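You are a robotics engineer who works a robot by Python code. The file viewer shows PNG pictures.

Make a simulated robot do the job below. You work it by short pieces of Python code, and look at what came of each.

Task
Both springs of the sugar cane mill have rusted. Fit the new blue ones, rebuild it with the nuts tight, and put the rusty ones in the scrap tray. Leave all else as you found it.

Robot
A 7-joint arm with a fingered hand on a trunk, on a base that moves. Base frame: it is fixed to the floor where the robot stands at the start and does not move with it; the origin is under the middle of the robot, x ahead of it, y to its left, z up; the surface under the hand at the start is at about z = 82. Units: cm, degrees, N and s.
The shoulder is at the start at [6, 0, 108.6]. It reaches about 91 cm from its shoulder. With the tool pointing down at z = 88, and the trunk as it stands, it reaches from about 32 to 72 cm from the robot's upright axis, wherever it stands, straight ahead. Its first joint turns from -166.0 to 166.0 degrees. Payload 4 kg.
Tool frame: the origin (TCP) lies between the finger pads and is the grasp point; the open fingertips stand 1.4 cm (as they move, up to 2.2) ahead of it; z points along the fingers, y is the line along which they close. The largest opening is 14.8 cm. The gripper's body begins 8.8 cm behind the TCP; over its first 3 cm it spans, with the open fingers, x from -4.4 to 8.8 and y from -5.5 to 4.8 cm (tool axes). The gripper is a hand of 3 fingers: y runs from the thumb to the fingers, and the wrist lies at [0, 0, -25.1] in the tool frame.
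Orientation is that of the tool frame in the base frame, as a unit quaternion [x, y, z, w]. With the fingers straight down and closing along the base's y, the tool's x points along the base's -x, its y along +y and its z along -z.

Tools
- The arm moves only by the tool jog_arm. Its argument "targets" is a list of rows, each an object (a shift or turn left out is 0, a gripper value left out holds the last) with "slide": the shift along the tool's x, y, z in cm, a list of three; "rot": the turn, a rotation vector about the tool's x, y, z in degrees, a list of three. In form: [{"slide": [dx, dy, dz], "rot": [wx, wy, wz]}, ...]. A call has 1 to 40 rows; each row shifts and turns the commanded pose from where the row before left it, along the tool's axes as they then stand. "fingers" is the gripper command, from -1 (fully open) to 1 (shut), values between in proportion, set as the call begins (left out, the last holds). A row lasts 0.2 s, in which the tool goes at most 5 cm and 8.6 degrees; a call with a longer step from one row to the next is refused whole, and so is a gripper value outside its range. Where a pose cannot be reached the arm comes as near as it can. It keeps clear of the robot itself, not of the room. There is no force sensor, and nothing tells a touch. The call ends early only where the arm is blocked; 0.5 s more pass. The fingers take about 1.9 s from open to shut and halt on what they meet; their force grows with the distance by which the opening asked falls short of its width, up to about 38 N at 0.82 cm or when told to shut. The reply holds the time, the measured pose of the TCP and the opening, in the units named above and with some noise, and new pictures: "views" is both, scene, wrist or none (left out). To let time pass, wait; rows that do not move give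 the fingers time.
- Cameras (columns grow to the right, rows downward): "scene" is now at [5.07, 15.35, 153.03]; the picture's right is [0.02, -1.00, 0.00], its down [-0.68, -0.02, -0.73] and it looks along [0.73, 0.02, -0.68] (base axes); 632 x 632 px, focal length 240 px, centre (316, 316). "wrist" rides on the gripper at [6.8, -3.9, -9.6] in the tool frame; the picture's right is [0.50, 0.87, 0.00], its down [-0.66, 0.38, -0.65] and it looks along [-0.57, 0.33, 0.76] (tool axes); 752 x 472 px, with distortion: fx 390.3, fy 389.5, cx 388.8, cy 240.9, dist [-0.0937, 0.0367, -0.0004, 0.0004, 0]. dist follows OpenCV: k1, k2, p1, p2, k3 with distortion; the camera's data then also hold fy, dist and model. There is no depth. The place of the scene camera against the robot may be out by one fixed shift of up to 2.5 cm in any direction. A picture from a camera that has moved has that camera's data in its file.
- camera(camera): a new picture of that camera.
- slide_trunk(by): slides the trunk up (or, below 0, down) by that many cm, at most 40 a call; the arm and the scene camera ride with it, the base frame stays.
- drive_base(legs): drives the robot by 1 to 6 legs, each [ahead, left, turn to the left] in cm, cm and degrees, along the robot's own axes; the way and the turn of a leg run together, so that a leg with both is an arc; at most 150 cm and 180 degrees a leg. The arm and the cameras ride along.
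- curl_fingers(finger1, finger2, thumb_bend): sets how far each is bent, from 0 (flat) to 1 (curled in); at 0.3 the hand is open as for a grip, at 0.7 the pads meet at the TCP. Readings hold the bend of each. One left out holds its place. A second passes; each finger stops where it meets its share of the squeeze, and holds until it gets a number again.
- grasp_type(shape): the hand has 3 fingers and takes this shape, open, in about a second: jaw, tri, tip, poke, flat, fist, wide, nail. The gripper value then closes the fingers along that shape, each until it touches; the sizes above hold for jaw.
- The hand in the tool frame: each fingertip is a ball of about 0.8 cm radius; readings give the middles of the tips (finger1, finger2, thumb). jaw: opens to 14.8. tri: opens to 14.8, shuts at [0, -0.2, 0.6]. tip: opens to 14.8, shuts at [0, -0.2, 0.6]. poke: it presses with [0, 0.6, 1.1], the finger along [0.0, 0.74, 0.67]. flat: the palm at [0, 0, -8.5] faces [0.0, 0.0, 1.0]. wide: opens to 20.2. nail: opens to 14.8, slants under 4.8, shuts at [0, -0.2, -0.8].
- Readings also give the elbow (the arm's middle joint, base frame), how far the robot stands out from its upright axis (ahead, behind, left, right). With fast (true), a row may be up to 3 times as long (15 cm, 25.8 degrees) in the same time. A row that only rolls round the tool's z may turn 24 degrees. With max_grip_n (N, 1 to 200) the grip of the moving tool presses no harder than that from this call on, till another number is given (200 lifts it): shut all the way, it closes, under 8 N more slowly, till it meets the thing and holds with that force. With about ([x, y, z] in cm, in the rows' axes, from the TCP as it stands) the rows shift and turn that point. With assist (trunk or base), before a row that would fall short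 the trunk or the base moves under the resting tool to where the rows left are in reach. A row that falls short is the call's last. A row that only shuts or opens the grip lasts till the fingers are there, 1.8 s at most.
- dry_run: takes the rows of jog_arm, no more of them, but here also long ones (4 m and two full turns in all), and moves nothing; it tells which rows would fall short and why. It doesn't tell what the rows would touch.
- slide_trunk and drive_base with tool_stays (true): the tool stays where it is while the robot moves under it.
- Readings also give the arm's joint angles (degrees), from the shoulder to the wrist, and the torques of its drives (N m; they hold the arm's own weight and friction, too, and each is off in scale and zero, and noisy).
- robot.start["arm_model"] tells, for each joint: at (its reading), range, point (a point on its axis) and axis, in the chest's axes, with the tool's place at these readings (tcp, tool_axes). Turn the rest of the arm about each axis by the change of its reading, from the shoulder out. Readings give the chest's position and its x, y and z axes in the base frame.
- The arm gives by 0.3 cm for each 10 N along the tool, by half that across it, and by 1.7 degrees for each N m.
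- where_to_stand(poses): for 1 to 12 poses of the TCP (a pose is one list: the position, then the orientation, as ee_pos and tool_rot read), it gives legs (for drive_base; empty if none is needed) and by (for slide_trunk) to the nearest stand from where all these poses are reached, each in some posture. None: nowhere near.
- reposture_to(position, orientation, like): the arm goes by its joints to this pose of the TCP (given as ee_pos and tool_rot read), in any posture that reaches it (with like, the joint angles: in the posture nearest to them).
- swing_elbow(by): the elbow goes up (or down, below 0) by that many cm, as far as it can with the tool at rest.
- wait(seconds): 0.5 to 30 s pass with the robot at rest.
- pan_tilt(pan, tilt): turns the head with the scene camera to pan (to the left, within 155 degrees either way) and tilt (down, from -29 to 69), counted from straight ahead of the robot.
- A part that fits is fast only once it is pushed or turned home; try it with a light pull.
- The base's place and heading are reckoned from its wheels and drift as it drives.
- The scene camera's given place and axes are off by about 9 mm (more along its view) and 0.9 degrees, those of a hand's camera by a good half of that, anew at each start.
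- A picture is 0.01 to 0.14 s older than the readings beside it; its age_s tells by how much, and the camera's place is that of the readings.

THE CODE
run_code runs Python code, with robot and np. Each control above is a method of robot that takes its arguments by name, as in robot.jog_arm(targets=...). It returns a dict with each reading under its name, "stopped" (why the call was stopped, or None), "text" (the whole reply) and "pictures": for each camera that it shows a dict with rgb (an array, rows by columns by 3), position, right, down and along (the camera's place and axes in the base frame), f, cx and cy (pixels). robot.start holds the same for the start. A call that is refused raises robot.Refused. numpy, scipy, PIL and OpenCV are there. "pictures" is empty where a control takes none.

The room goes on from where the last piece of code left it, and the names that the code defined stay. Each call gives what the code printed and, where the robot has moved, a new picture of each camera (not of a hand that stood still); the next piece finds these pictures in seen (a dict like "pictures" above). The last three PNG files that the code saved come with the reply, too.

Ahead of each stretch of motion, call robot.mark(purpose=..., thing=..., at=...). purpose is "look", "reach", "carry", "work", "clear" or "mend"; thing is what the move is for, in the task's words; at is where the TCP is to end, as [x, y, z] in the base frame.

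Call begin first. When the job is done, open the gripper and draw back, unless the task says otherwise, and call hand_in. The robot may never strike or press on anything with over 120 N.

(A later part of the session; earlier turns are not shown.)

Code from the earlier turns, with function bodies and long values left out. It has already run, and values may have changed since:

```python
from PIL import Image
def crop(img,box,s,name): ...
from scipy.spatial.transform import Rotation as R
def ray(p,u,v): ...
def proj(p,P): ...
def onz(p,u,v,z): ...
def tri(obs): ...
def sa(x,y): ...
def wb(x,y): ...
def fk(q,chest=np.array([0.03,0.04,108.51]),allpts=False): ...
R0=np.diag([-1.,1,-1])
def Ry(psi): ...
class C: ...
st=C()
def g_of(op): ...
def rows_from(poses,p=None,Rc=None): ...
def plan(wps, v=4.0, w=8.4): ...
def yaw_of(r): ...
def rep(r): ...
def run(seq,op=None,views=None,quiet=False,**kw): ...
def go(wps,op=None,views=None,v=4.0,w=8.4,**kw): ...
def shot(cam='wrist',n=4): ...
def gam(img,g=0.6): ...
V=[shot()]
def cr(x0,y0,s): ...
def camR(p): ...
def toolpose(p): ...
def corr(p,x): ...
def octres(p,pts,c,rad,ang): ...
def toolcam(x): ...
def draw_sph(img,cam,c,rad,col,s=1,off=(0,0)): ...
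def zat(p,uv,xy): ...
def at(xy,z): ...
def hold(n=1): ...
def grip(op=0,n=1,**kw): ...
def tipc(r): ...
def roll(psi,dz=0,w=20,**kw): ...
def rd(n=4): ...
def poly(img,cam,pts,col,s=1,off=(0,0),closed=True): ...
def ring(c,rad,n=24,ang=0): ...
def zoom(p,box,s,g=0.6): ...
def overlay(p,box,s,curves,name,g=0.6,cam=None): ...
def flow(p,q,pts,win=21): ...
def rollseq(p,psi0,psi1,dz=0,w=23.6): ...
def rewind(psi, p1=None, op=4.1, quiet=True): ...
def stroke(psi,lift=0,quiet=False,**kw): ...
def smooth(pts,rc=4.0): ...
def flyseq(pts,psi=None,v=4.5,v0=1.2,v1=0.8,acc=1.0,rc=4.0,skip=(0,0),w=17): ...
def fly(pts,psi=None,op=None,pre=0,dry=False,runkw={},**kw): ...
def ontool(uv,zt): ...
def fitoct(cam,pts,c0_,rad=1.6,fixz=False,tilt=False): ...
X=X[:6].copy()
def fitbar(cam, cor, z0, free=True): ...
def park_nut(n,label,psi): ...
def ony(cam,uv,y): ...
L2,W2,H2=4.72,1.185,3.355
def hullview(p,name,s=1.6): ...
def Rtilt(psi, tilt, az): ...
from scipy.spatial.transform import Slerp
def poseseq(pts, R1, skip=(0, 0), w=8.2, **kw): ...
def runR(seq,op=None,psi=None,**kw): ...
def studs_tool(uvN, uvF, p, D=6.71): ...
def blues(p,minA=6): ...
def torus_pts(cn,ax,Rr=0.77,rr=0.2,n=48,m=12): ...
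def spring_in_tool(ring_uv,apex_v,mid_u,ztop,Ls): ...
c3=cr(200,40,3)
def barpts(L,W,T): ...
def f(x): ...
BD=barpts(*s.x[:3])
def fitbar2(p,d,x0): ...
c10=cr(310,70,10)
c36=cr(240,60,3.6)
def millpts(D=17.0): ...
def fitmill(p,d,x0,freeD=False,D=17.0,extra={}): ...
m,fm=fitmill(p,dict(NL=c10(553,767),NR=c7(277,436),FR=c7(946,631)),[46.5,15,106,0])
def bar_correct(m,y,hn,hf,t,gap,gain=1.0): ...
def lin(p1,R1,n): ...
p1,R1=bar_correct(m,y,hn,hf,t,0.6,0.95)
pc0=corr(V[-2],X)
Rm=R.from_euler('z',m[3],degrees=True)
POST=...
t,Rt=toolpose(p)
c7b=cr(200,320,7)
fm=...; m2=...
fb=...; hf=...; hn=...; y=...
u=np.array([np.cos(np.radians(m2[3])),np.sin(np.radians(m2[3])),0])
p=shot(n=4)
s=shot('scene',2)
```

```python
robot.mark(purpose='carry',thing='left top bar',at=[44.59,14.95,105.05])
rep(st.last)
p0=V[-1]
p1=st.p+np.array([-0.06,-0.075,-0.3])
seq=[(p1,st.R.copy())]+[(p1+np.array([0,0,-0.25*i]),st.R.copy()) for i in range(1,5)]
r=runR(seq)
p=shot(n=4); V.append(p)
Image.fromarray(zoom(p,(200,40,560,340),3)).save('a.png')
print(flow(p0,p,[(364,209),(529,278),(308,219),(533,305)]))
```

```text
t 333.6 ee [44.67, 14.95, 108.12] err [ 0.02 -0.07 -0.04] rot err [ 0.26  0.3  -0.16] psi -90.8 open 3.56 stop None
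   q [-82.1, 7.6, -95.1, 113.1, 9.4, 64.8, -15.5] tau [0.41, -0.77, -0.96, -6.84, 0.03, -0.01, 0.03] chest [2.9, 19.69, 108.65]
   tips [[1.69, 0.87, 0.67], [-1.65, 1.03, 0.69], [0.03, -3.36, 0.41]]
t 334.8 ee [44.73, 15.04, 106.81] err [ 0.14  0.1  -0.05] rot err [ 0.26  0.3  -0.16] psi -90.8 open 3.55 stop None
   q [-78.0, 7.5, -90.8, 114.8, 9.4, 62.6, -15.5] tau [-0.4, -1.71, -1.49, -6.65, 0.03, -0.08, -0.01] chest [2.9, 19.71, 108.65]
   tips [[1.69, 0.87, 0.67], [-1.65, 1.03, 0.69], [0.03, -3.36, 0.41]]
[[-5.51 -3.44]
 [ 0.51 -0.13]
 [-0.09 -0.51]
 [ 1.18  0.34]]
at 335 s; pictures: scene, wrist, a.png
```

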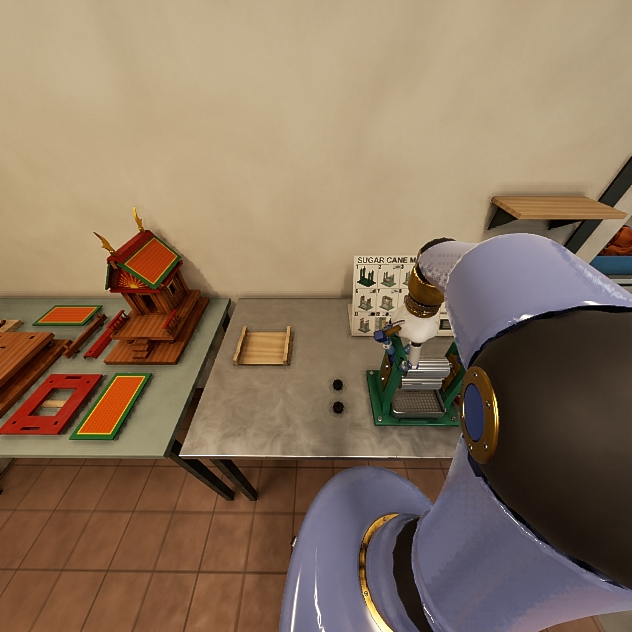

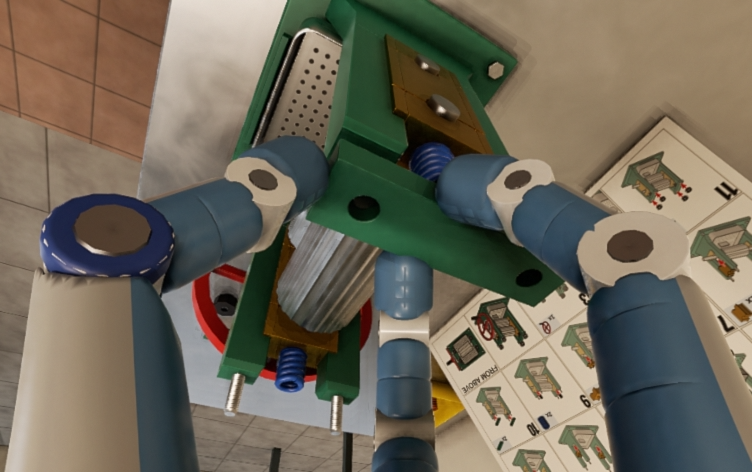

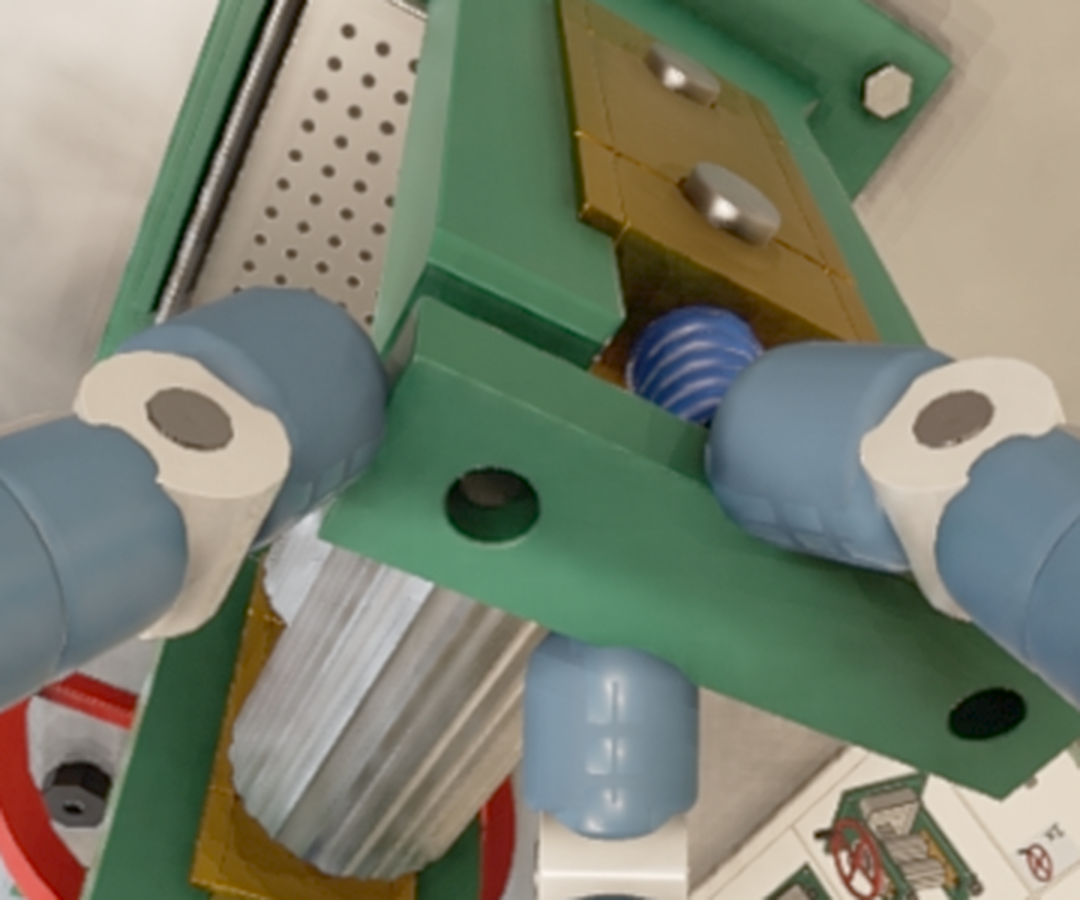

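```python
p0=V[-1]
r=runR(lin(st.p+np.array([0,0,-1.6]),st.R,5))
p=shot(n=4); V.append(p)
Image.fromarray(zoom(p,(200,40,560,340),3)).save('a.png')
print(flow(p0,p,[(364,209),(529,278),(308,219),(533,305)]))
```

```text
t 336.2 ee [44.55, 15.05, 105.14] err [-0.04  0.11 -0.12] rot err [ 0.26  0.3  -0.16] psi -90.8 open 3.55 stop None
   q [-71.7, 9.0, -85.2, 116.7, 11.4, 60.0, -17.4] tau [-0.27, -3.21, -1.37, -6.27, 0.12, -0.15, 0.02] chest [2.89, 19.71, 108.65]
   tips [[1.69, 0.87, 0.67], [-1.65, 1.03, 0.69], [0.03, -3.36, 0.41]]
[[-47.72 -35.85]
 [-12.69 -12.27]
 [  0.94   0.77]
 [ -7.6   -2.63]]
at 336 s; pictures: scene, wrist, a.png
```

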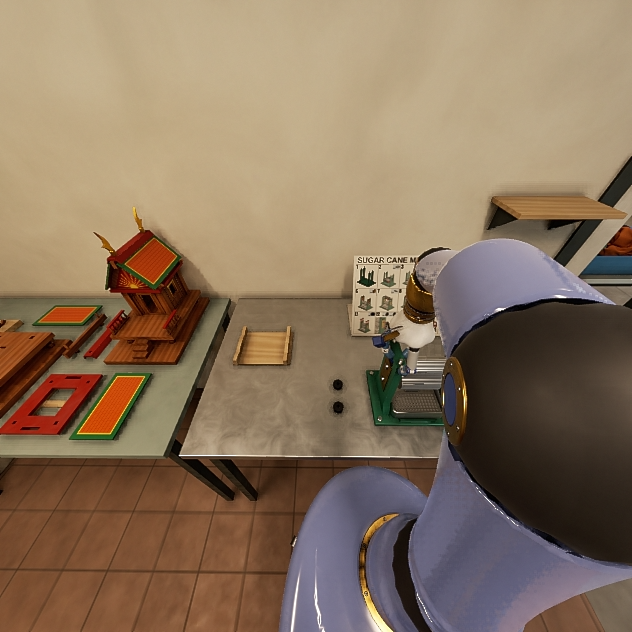

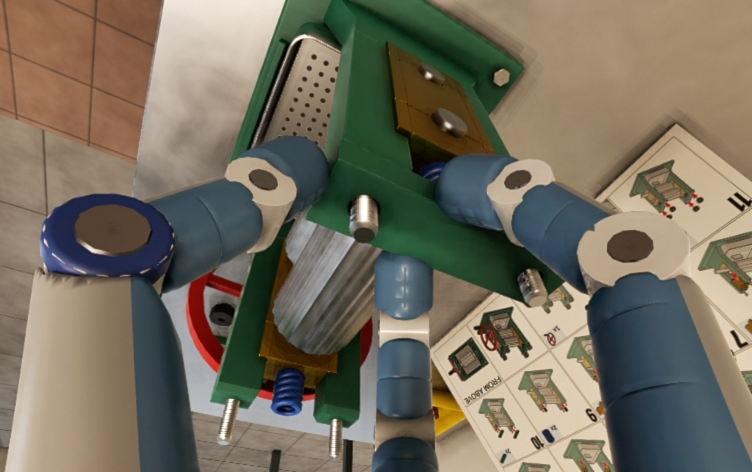

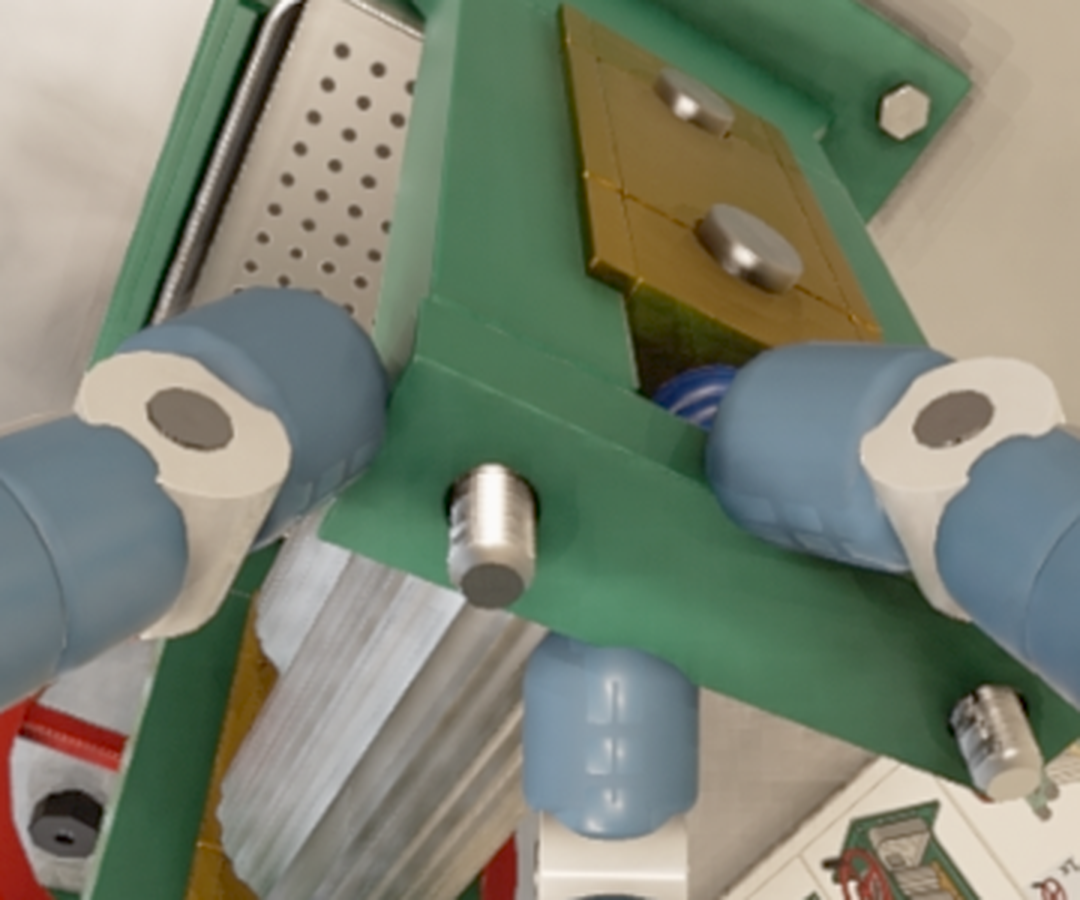

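```python
p=V[-1]
Image.fromarray(zoom(p,(310,110,440,250),8)).save('a.png')
a,b,mid,yaw=studs_tool(c3(492,585),c3(1015,778),p); print(a,b,mid,yaw)
t,Rt=toolpose(p); pc=corr(p,X)
y,hn,hf,res,sd=fitbar2(p,dict(nl=c3(415,357),nlb=c3(428,297),nr=c3(320,538),fr=c3(1000,798),hn=c3(493,504),hf=c3(987,714)),[46.5,15,104.8,0,0,0])
print(y,res,sd, 'bar top rel tool',y[:3]-t,'protrusion',mid[2]-(y[2]-t[2]))
```

```text
[-1.4  -0.08  0.78] [ 5.31 -0.07  0.78] [ 1.95 -0.07  0.78] 0.11940780619847811
[ 46.55  14.9  104.78  -0.73   0.84  -0.78] [ 0.5  0.2 -1.  -0.1  0.  -0.9  0.3  0.3  0.6  0.7 -0.4 -0.3  0.1 -0. ] [0.01 0.02 0.04 0.2  0.71 0.32] bar top rel tool [ 1.94 -0.05 -0.3 ] protrusion 1.0805221536332255
at 336 s; pictures: a.png
```

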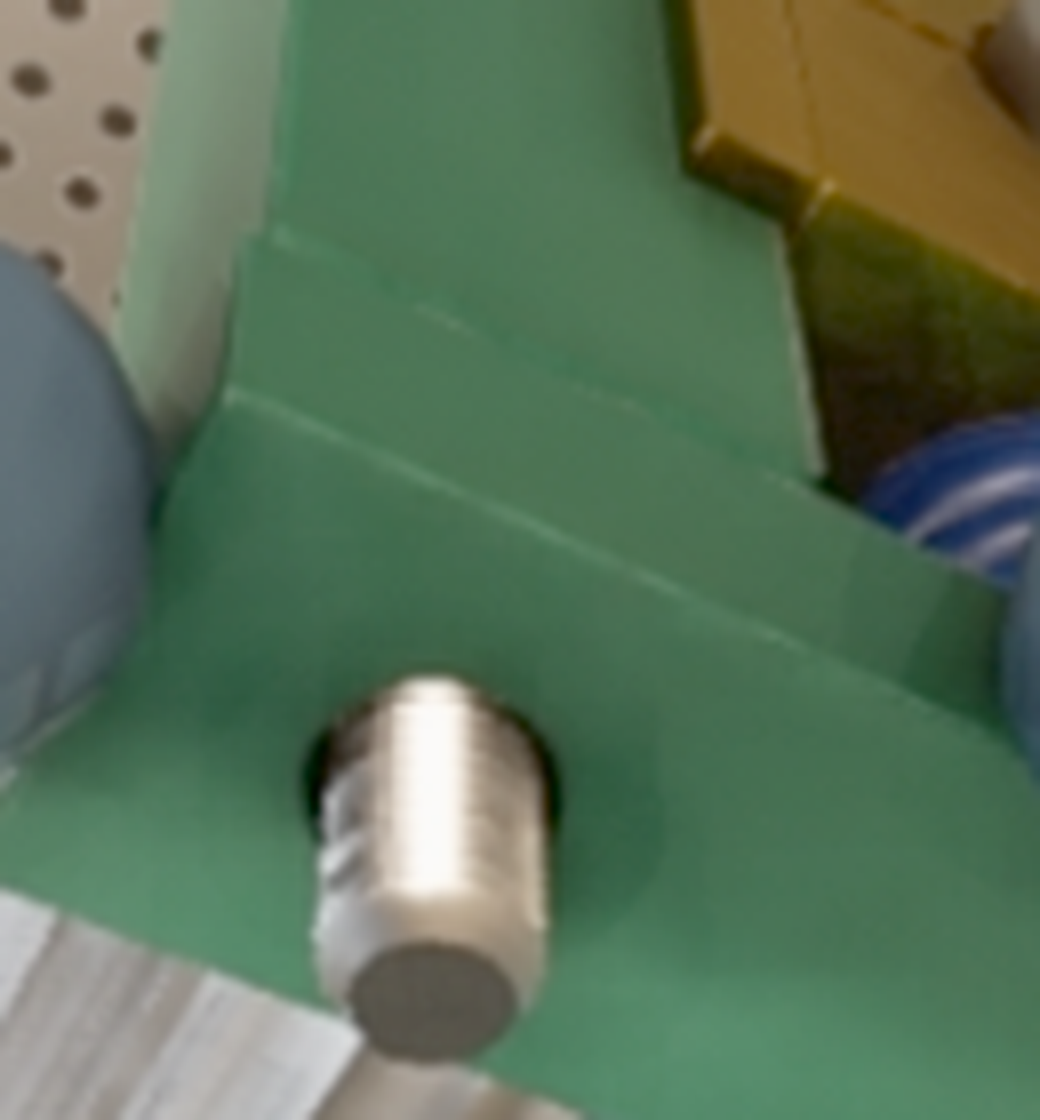

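```python
r=runR(lin(st.p+np.array([0,0,-0.22]),st.R,1))
p=shot(n=2); V.append(p)
robot.mark(purpose='clear',thing='left top bar',at=[44.6,14.9,110.5])
r=runR([(st.p.copy(),st.R.copy())],op=7.0,max_grip_n=12)
p=shot(n=4); V.append(p); PLB=p
Image.fromarray(zoom(p,(200,40,560,340),3)).save('a.png')
print(r['text'])
```

```text
t 336.7 ee [44.57, 14.92, 105.1] err [-0.02 -0.02  0.06] rot err [ 0.26  0.3  -0.16] psi -90.8 open 3.57 stop None
   q [-71.3, 9.2, -84.8, 116.9, 11.6, 59.8, -17.6] tau [-0.07, -2.76, -1.21, -5.88, 0.08, 0.1, 0.03] chest [2.89, 19.71, 108.66]
   tips [[1.69, 0.87, 0.67], [-1.65, 1.03, 0.69], [0.03, -3.36, 0.41]]
t 338.6 ee [44.44, 15.08, 105.08] err [-0.15  0.14  0.04] rot err [ 0.18  0.05 -0.08] psi -90.8 open 7.04 stop None
   q [-71.2, 9.2, -84.7, 117.1, 11.7, 59.5, -17.7] tau [0.17, -2.72, -1.44, -5.72, 0.02, -0.03, 0.02] chest [2.89, 19.71, 108.65]
   tips [[3.7, 2.25, 0.66], [-3.7, 2.14, 0.64], [-0.03, -4.33, 0.65]]
time_s: 338.6
ee_pos: [44.44, 15.08, 105.08]
tool_rot: [0.714, 0.699, 0.021, 0.019]
opening: 7.04
shape: jaw
bend: [0.51, 0.51, 0.51]
fingertips: [[3.7, 2.25, 0.66], [-3.7, 2.14, 0.64], [-0.03, -4.33, 0.65]]
joint angles: [-71.2, 9.2, -84.7, 117.1, 11.7, 59.5, -17.7]
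joint torques: [0.17, -2.72, -1.44, -5.72, 0.02, -0.03, 0.02]
elbow: [14.1, 23.85, 141.79]
joints allow a turn about the tool's z of: [240.0, -160.0]
trunk travel left (down, up): [-52.1, 6.9]
robot x, y, heading: [2.81, 19.68, -0.3]
stands out: [46.2, 30.4, 33.1, 29.3]
chest position: [2.89, 19.71, 108.65]
chest axes: [[1.0, -0.0009, 0.0], [0.0009, 1.0, -0.0001], [0.0, 0.0001, 1.0]]
head pan, tilt: [1.3, 42.8]
at 339 s; pictures: scene, wrist, a.png
```

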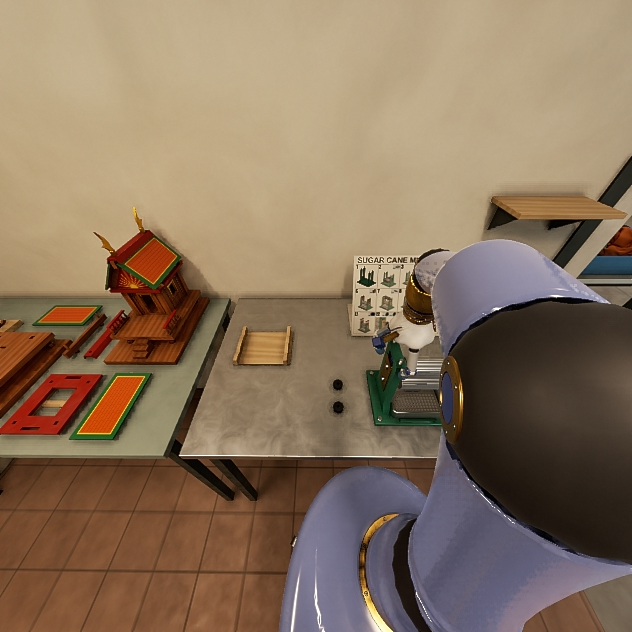

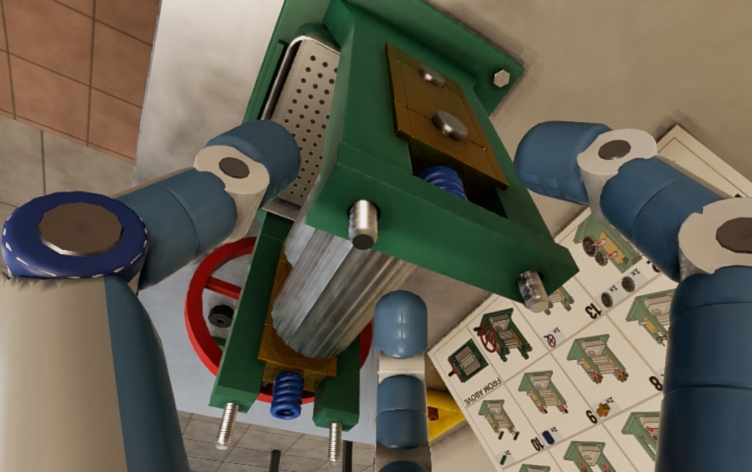

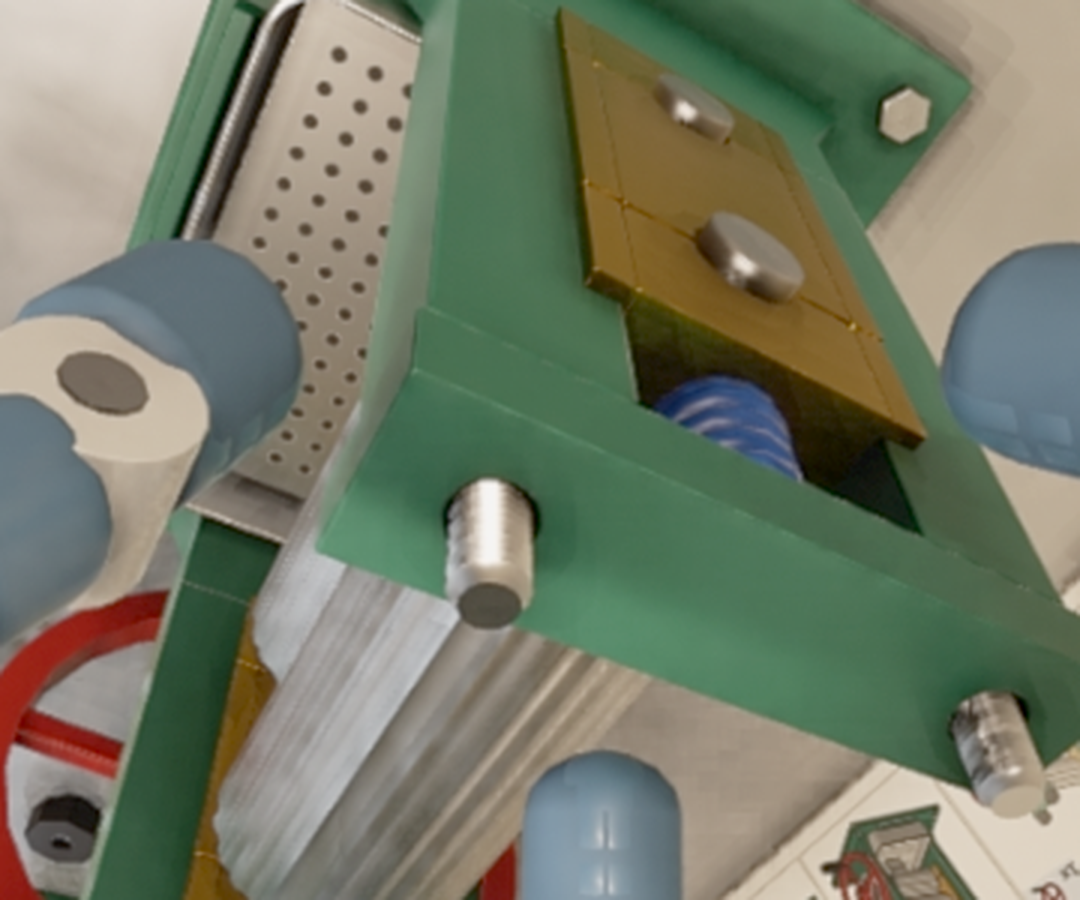

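```python
p=PLB
a,b,mid,yaw=studs_tool(c3(490,604),c3(1019,799),p); print(a,b,mid,yaw)
t,Rt=toolpose(p)
y,hn,hf,res,sd=fitbar2(p,dict(nl=c3(413,370),nlb=c3(421,307),nr=c3(317,551),fr=c3(1002,803),hn=c3(492,517),hf=c3(990,720)),[46.5,15,104.8,0,0,0])
print(y,res,sd, 'bar top rel tool',y[:3]-t,'protrusion',mid[2]-(y[2]-t[2]))
Image.fromarray(zoom(p,(440,170,600,330),6)).save('a.png')
sv=(st.p.copy(),st.R.copy(),st.psi)
seq=poseseq([at(st.p,111),at((44.5,-31.75),110),at((44.5,-31.75),86.6)],Ry(-90.0),skip=(5,10))
print(len(seq))
print(robot.dry_run(targets=rows_from(seq+[(at((44.5,-31.75),83.55),Ry(-90))]))['text'])
```

```text
[-1.43 -0.06  1.08] [ 5.28 -0.1   1.08] [ 1.92 -0.08  1.08] -0.34475340005917504
[ 46.6   14.99 104.87  -0.57   0.77  -0.06] [ 0.1  0.1 -0.2 -0.  -0.3 -0.5  0.4  0.3  0.4  0.5 -0.5 -0.3  0.1 -0. ] [0.01 0.02 0.04 0.19 0.69 0.31] bar top rel tool [ 1.93 -0.04 -0.14] protrusion 1.220650024027492
20
every row is in reach
fingertips at the last pose, as now bent (base frame): [[46.7, -27.9, 82.8], [46.6, -35.4, 82.8], [40.2, -31.7, 82.8]]
at 339 s; pictures: scene, wrist, a.png
```

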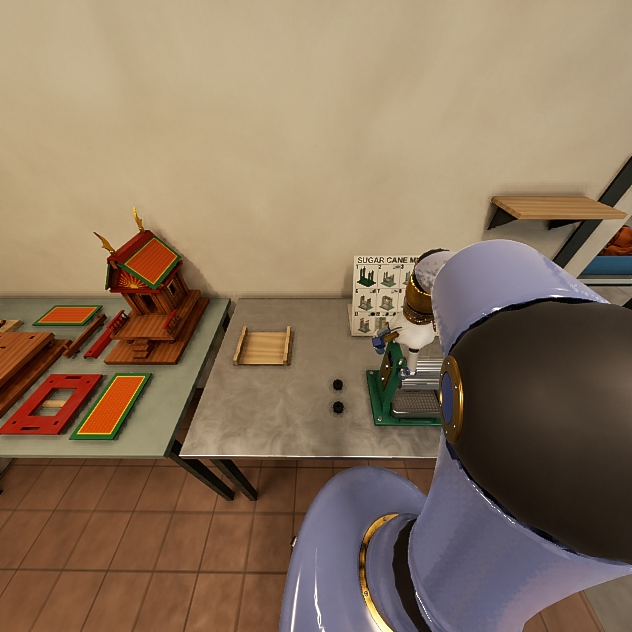

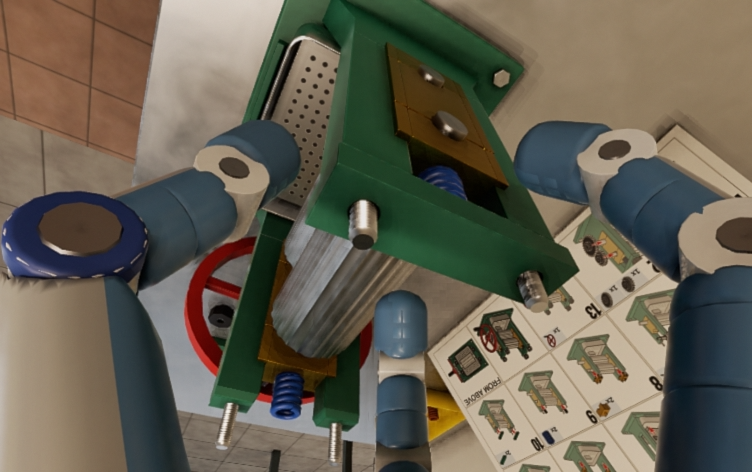

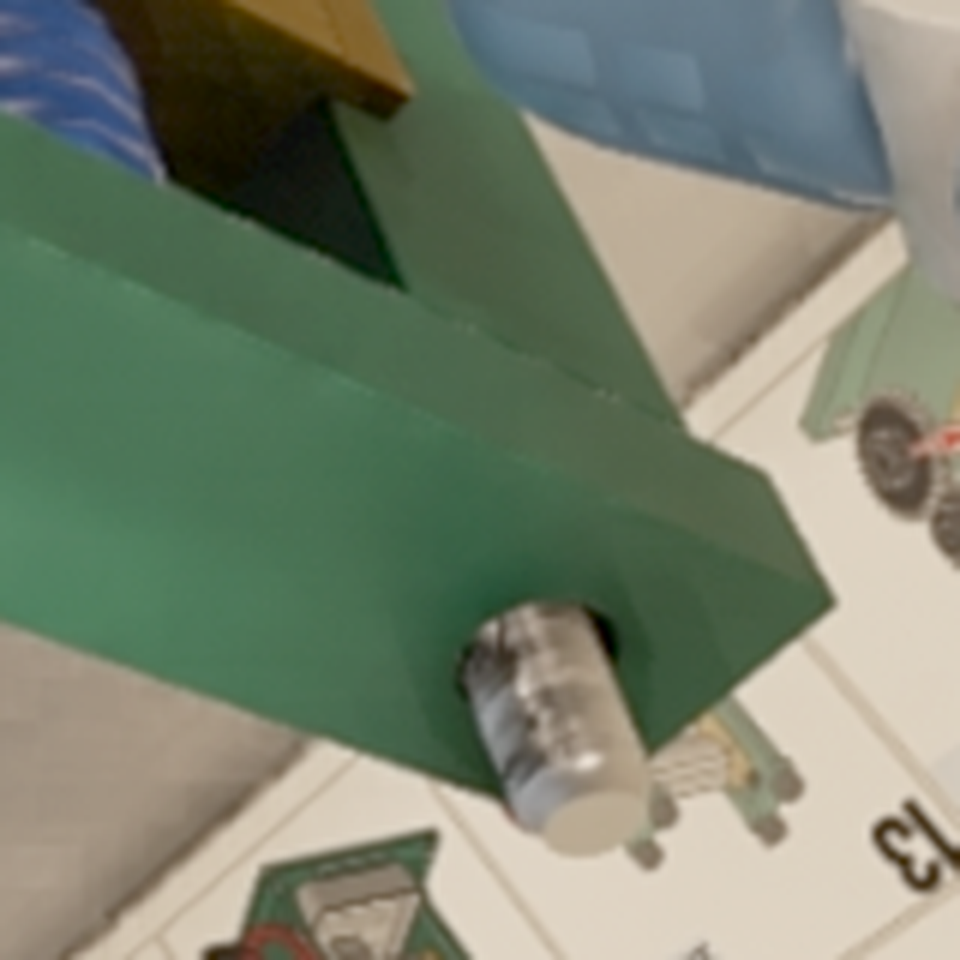

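```python
for i,p in enumerate(V):
    try:
        c=p['cmd']; psi=np.degrees(np.arctan2((c[1]@R0.T)[1,0],(c[1]@R0.T)[0,0]))
        if 103<c[0][2]<112: print(i,p['read']['time_s'],np.round(c[0],2),round(psi,1),p['read']['opening'])
    except Exception as e: print(i,e)
```

```text
2 8.0 [ 43.   -1.3 110.5] 102.0 4.99
3 9.1 [ 42.82  -1.88 106.85] 98.4 4.25
4 10.6 [ 42.82  -1.88 106.85] 98.4 2.81
5 12.2 [ 42.82  -1.88 106.85] -171.6 2.83
6 15.4 [ 42.82  -1.88 106.97] 68.4 2.81
7 16.8 [ 42.82  -1.88 107.27] 68.4 2.81
8 21.3 [ 42.82  -1.88 106.85] 98.4 4.18
9 25.8 [ 42.82  -1.88 107.1 ] 68.4 2.71
10 34.8 [ 42.82  -1.88 107.33] 68.4 2.67
11 43.7 [ 42.82  -1.88 107.44] 68.4 2.86
12 52.9 [ 42.82  -1.88 107.56] 68.4 2.63
13 53.4 [ 42.82  -1.88 107.96] 68.4 2.62
17 63.7 [ 49.58  -1.93 109.3 ] 98.4 4.2
18 77.4 [ 49.47  -1.91 106.76] 53.4 2.41
19 101.4 [ 49.47  -1.91 107.41] -21.6 2.76
20 101.9 [ 49.47  -1.91 107.66] -21.6 2.77
21 102.5 [ 49.47  -1.91 108.16] -21.6 2.77
25 110.7 [ 46.1  -1.3 108.6] -0.4 5.1
26 113.5 [ 46.12  -1.33 104.8 ] -0.4 2.91
27 114.6 [ 46.12  -1.33 106.  ] -0.4 2.17
28 118.8 [ 45.08  -1.9  104.6 ] -90.4 8.91
29 120.1 [ 45.08  -1.9  104.6 ] -90.4 5.18
30 125.0 [ 45.08  -1.98 104.65] -90.4 4.44
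31 125.9 [ 45.08  -1.98 105.45] -90.4 4.44
32 127.6 [ 45.08  -1.98 108.2 ] -90.4 4.42
35 138.4 [ 42.94  15.44 109.3 ] 113.4 7.65
36 146.6 [ 42.78  15.1  106.65] 89.9 4.69
37 175.0 [ 42.78  15.1  107.32] 88.0 2.55
38 175.8 [ 42.78  15.1  107.92] 88.0 2.57
41 184.0 [ 49.5   15.07 109.3 ] 98.0 4.25
42 221.2 [ 49.45  15.07 107.32] 85.0 2.59
43 222.1 [ 49.45  15.07 107.92] 85.0 2.59
46 229.4 [ 45.05  15.08 107.9 ] -90.3 4.37
47 235.0 [ 45.05  15.08 105.45] -90.3 4.61
48 236.5 [ 45.05  15.08 108.2 ] -90.3 4.51
50 245.4 [ 46.12  14.31 108.  ] 179.7 7.63
51 246.8 [ 46.15  14.27 103.5 ] 179.7 3.84
52 248.7 [ 46.15  14.27 103.5 ] 179.7 1.58
53 250.8 [ 46.15  14.27 109.5 ] 179.7 1.64
57 265.0 [ 46.42  -2.42 108.  ] 179.7 4.32
58 268.8 [ 46.5   -2.68 103.37] 179.7 1.78
59 270.9 [ 46.5   -2.68 109.5 ] 179.7 1.81
68 296.4 [ 46.75  -2.2  109.5 ] 179.5 0.81
69 298.1 [ 46.33  -2.47 105.25] 179.5 0.78
70 299.6 [ 46.33  -2.47 103.3 ] 179.5 0.81
71 301.8 [ 46.33  -2.87 108.8 ] 179.5 3.75
75 314.1 [ 46.45  14.55 109.  ] 179.4 1.52
76 315.5 [ 46.49  14.44 105.12] 179.4 1.47
77 316.8 [ 46.45  14.33 103.67] 179.4 1.47
78 319.8 [ 46.45  14.13 109.17] 179.4 3.73
82 332.4 [ 44.9   14.95 110.  ] -90.8 3.63
83 333.6 [ 44.65  15.02 108.16] -91.1 3.56
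84 333.6 [ 44.65  15.02 108.16] -91.1 3.56
85 334.8 [ 44.59  14.94 106.86] -91.1 3.55
86 336.2 [ 44.59  14.94 105.26] -91.1 3.55
87 336.7 [ 44.59  14.94 105.04] -91.1 3.57
88 338.6 [ 44.59  14.94 105.04] -91.1 7.04
at 339 s; pictures: none, as the robot has not moved
```

```python
Image.fromarray(zoom(V[28],(200,40,560,340),3)).save('a.png')
Image.fromarray(zoom(V[46],(200,40,560,340),3)).save('b.png')
```

```text
at 339 s; pictures: a.png, b.png
```

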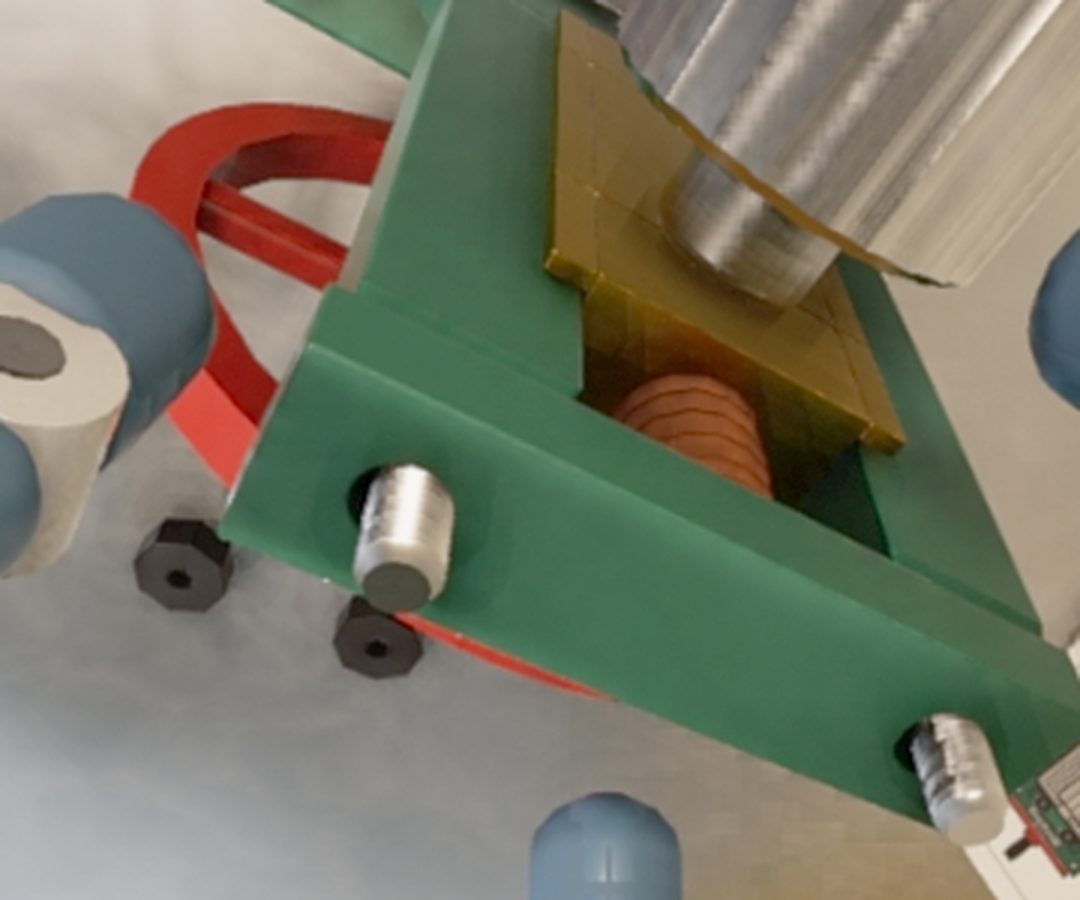

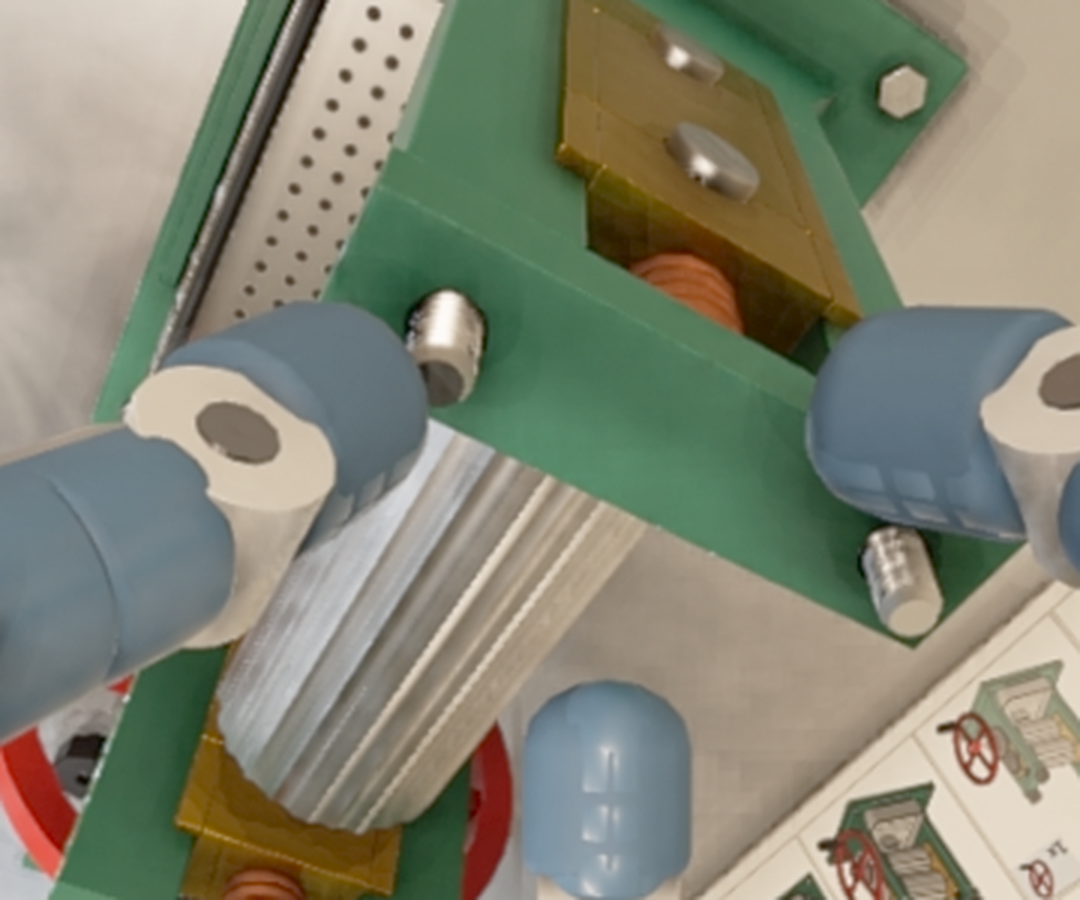

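```python
p=V[28]
a,b,mid,yaw=studs_tool(c3(397,586),c3(973,821),p); print(a,b,mid,yaw)
t,Rt=toolpose(p)
y,hn,hf,res,sd=fitbar2(p,dict(nl=c3(308,344),nlb=c3(330,285),nr=c3(220,535)),[46.5,-2,104.8,0,0,0])
print(y,res,sd, 'bar top rel tool',y[:3]-t,'protrusion',mid[2]-(y[2]-t[2]))
# direct: length of stud in the picture, from where it leaves the bar to the middle of its top
for p,u0,u1 in [(V[28],c3(405,464),c3(397,586)),(PLB,c3(492,479),c3(490,604))]:
    a,b,mid,yaw=studs_tool(u1,c3(973,821) if p is V[28] else c3(1019,799),p); t,Rt=toolpose(p); pc=corr(p,X)
    top=t+a; d=pc['position']-top; d[2]=0; d/=np.linalg.norm(d)
    zs=np.linspace(0.8,1.8,101); uv=proj(pc,[top+d*0.4-[0,0,z] for z in zs]); print(zs[np.argmin(np.linalg.norm(uv-u0,axis=1))])
```

```text
[-2.26 -0.1   1.41] [ 4.45 -0.07  1.41] [ 1.09 -0.09  1.41] 0.3172271571877297
[ 46.02  -2.05 104.95   0.33   0.08  -0.21] [ 0. -0. -0.  0. -0.  0.  0. -0.] [0.01 0.07 0.11 0.46 0.84 0.92] bar top rel tool [ 0.99 -0.09  0.29] protrusion 1.119315695948515
1.3
1.3900000000000001
at 339 s; pictures: none, as the robot has not moved
```

```python
robot.mark(purpose='reach',thing='right top bar',at=[44.5,-31.75,83.55])
seq=poseseq([at(st.p,111.5),at((44.5,-31.75),110.5),at((44.5,-31.75),86.6)],Ry(-89.7),skip=(5,10))
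r=runR(seq,op=8.1,psi=-89.7)
p=shot(n=4); V.append(p)
Image.fromarray(zoom(p,(240,60,540,310),3.6)).save('a.png')
```

```text
t 344.6 ee [44.53, -31.58, 86.49] err [ 0.03  0.17 -0.11] rot err [ 0.   0.  -0.3] psi -89.7 open 8.08 stop None
   q [46.9, 63.1, -19.4, 52.1, 18.6, 67.4, -63.4] tau [0.41, -19.01, -1.74, -5.91, 0.01, -0.08, -0.01] chest [2.89, 19.7, 108.68]
   tips [[4.25, 2.43, 0.54], [-4.22, 2.4, 0.55], [-0.02, -4.74, 0.56]]
at 345 s; pictures: scene, wrist, a.png
```

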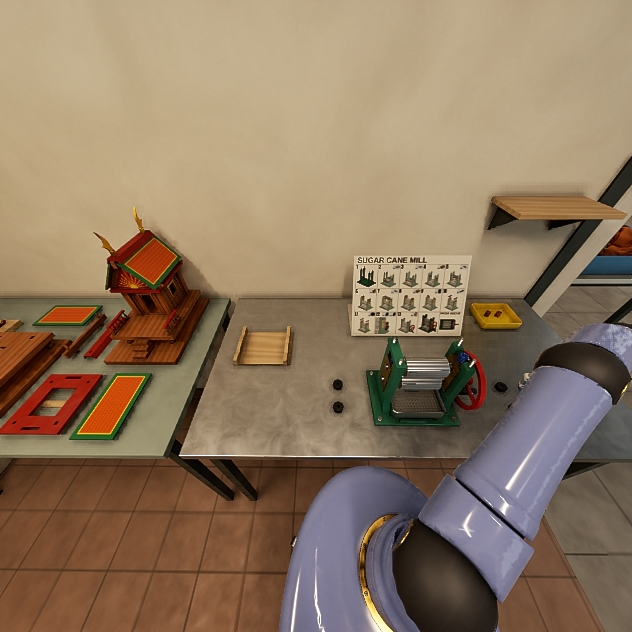

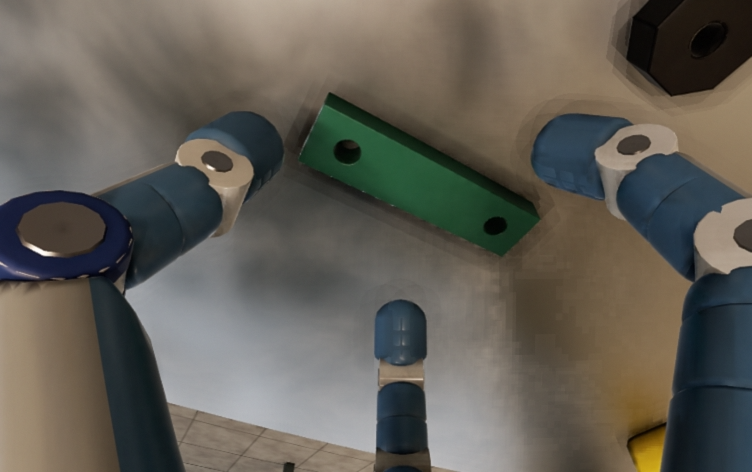

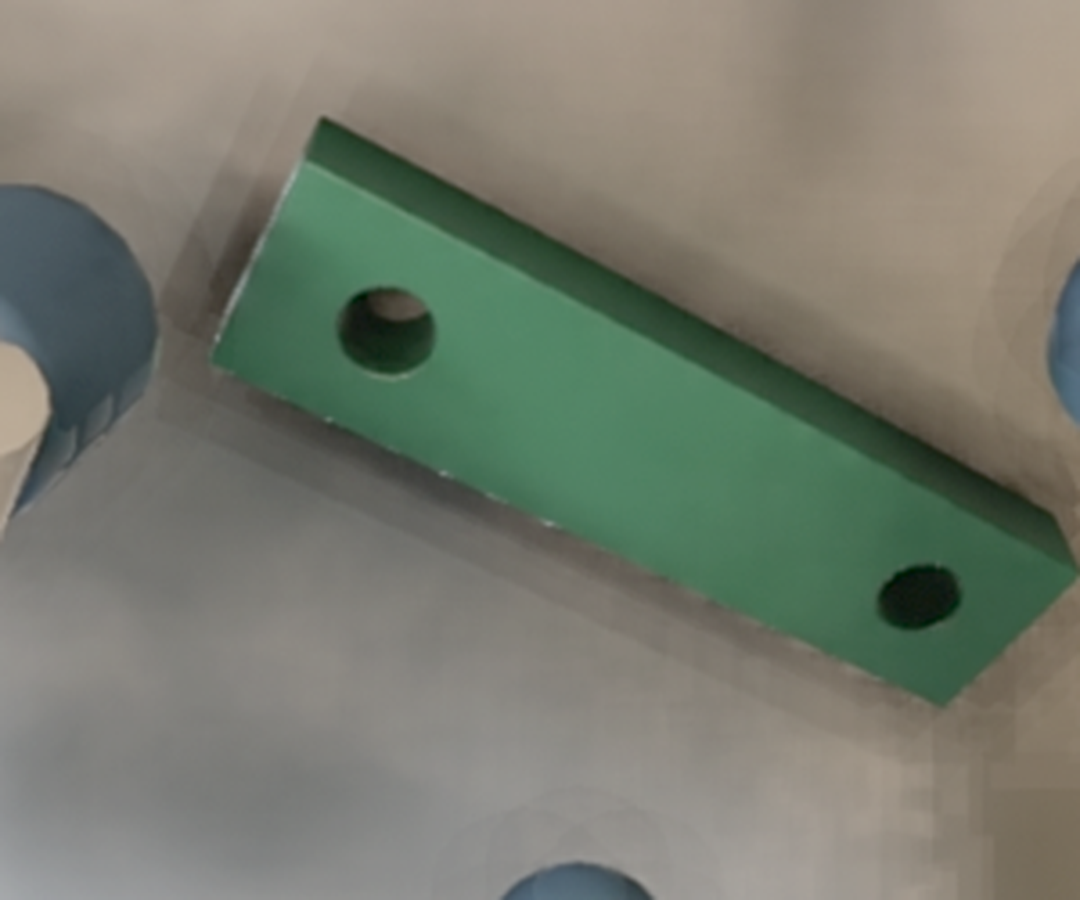

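```python
p=V[-1]; t,Rt=toolpose(p)
y,hn,hf,res,sd=fitbar2(p,dict(nl=c36(305,160),nlb=c36(323,117),nr=c36(211,362),fl=c36(1079,573),flb=c36(1050,513),fr=c36(943,707),hn=c36(387,332),hf=c36(919,597)),[45.7,-31.7,83.3,0,0,0])
print(y,res,sd,'rel',y[:3]-t, t, 'st',st.p+y[:3]-t)
print(np.degrees(np.arctan2((Rt@R0.T)[1,0],(Rt@R0.T)[0,0])))
pc=corr(p,X)
print('far right nut',st.p-t+onz(pc,708,38,84.2-(st.p-t)[2]))
```

```text
[ 45.64 -31.74  83.27   0.17  -0.51   0.28] [ 0.4  0.3 -0.4  0.  -0.3 -0.   0.1 -0.   0.2  0.4  0.2 -0.1  0.2 -0.3 -0.4 -0.3 -0.1  0. ] [0.01 0.02 0.04 0.22 0.64 0.45] rel [ 1.1  -0.1  -3.22] [ 44.54 -31.64  86.49] st [ 45.6  -31.85  83.38]
-89.95415805665229
far right nut [ 49.27 -23.02  84.2 ]
at 345 s; pictures: none, as the robot has not moved
```

```python
G=np.array([44.45,-31.85])
r=run([(at(G,85.4),-89.6),(at(G,84.4),-89.6),(at(G,83.85),-89.6),(at(G,83.6),-89.6)])
r=robot.curl_fingers(finger1=0.66,finger2=0.66,thumb_bend=0.54); st.last=r; print(r['fingertips'])
r=run(hold(3),op=0,max_grip_n=9)
p=shot(n=2); V.append(p)
Image.fromarray(zoom(p,(200,40,560,340),3)).save('a.png')
```

```text
t 345.9 ee [44.39, -31.77, 83.58] err [-0.06  0.08 -0.02] rot err [-0.    0.16  0.09] psi -89.6 open 8.08 stop None
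   q [47.3, 65.7, -18.7, 52.0, 18.7, 64.7, -64.1] tau [-0.25, -19.25, -1.84, -5.51, 0.0, 0.05, 0.03] chest [2.89, 19.7, 108.68]
   tips [[4.25, 2.43, 0.54], [-4.22, 2.4, 0.55], [-0.02, -4.74, 0.56]]
[[3.66, 2.15, 0.98], [-3.55, 2.13, 0.7], [-0.02, -3.68, 0.41]]
t 348.8 ee [44.44, -31.83, 83.5] err [-0.01  0.02 -0.1 ] rot err [-0.16  0.16  0.17] psi -89.6 open 3.78 stop None
   q [47.3, 65.8, -18.7, 52.0, 18.7, 64.7, -64.1] tau [0.2, -19.22, -1.79, -5.52, -0.02, 0.07, 0.02] chest [2.86, 19.54, 108.61]
   tips [[1.81, 0.97, 0.56], [-1.78, 0.98, 0.64], [-0.05, -3.13, 0.47]]
at 349 s; pictures: scene, wrist, a.png
```

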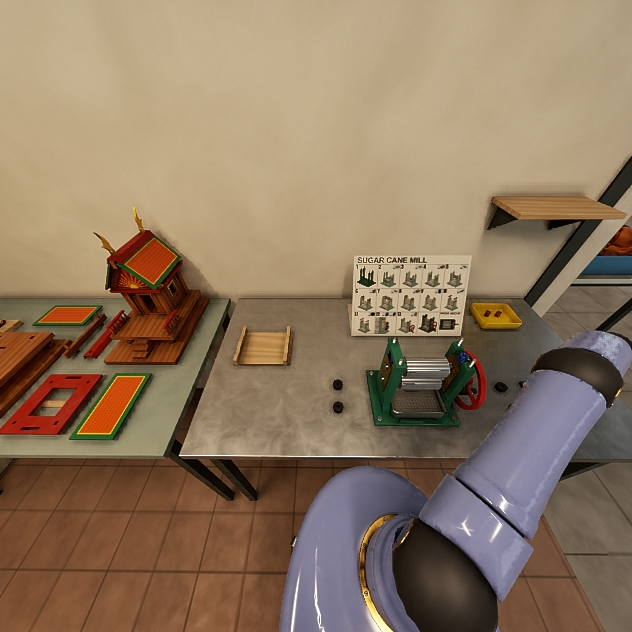

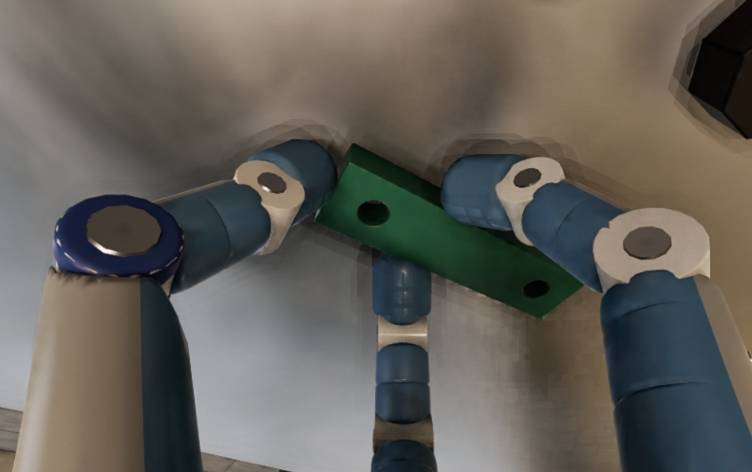

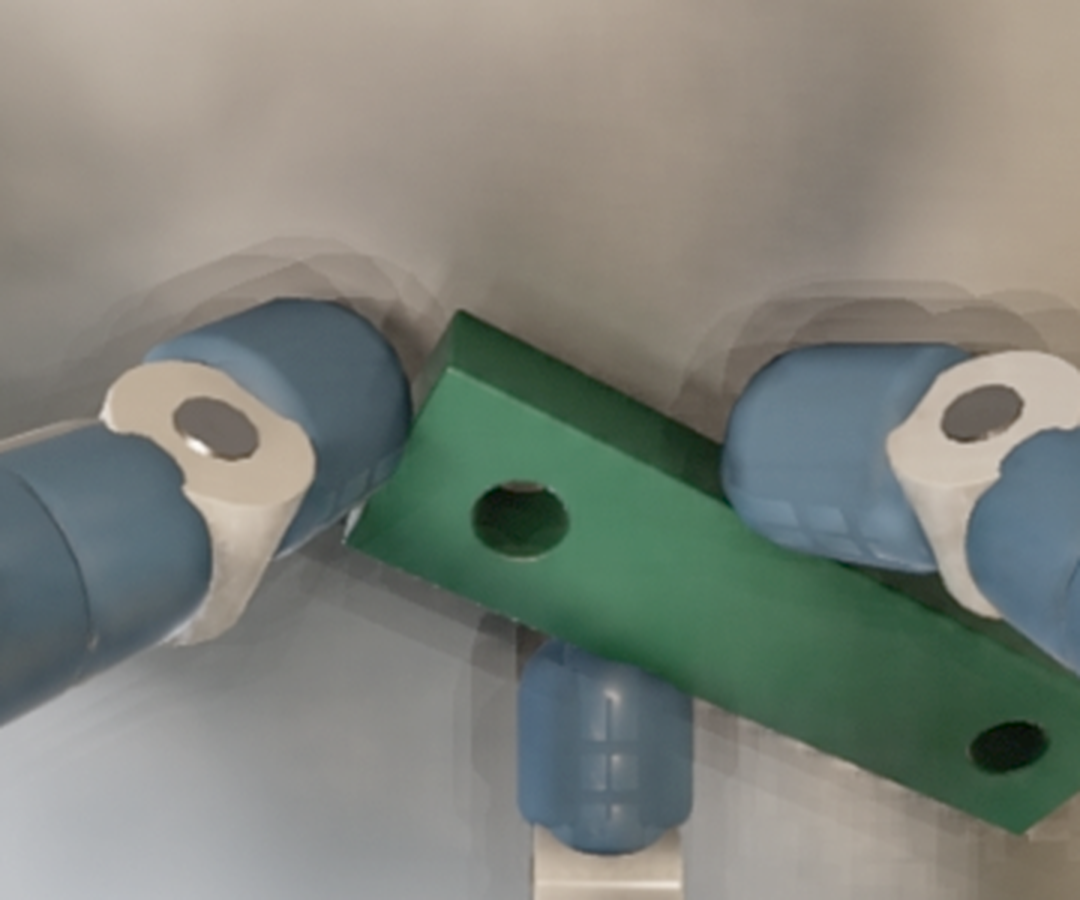

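```python
robot.mark(purpose='carry',thing='right top bar',at=[44.2,-2.1,105.05])
r=run([(at(G,84.0),-89.6),(at(G,84.7),-89.6),(at(G,85.7),-89.6),(at(G,87.0),-89.6)])
p=shot(n=4); V.append(p)
Image.fromarray(zoom(p,(200,40,560,340),3)).save('a.png')
```

```text
t 350.1 ee [44.47, -31.84, 86.98] err [ 0.02  0.01 -0.02] rot err [-0.08  0.24  0.25] psi -89.6 open 3.53 stop None
   q [47.3, 62.8, -18.9, 51.5, 18.0, 68.1, -63.7] tau [0.25, -20.23, -1.84, -6.59, 0.03, 0.07, 0.05] chest [2.87, 19.53, 108.61]
   tips [[1.7, 0.94, 0.61], [-1.8, 0.94, 0.53], [0.02, -2.73, 0.5]]
at 350 s; pictures: scene, wrist, a.png
```

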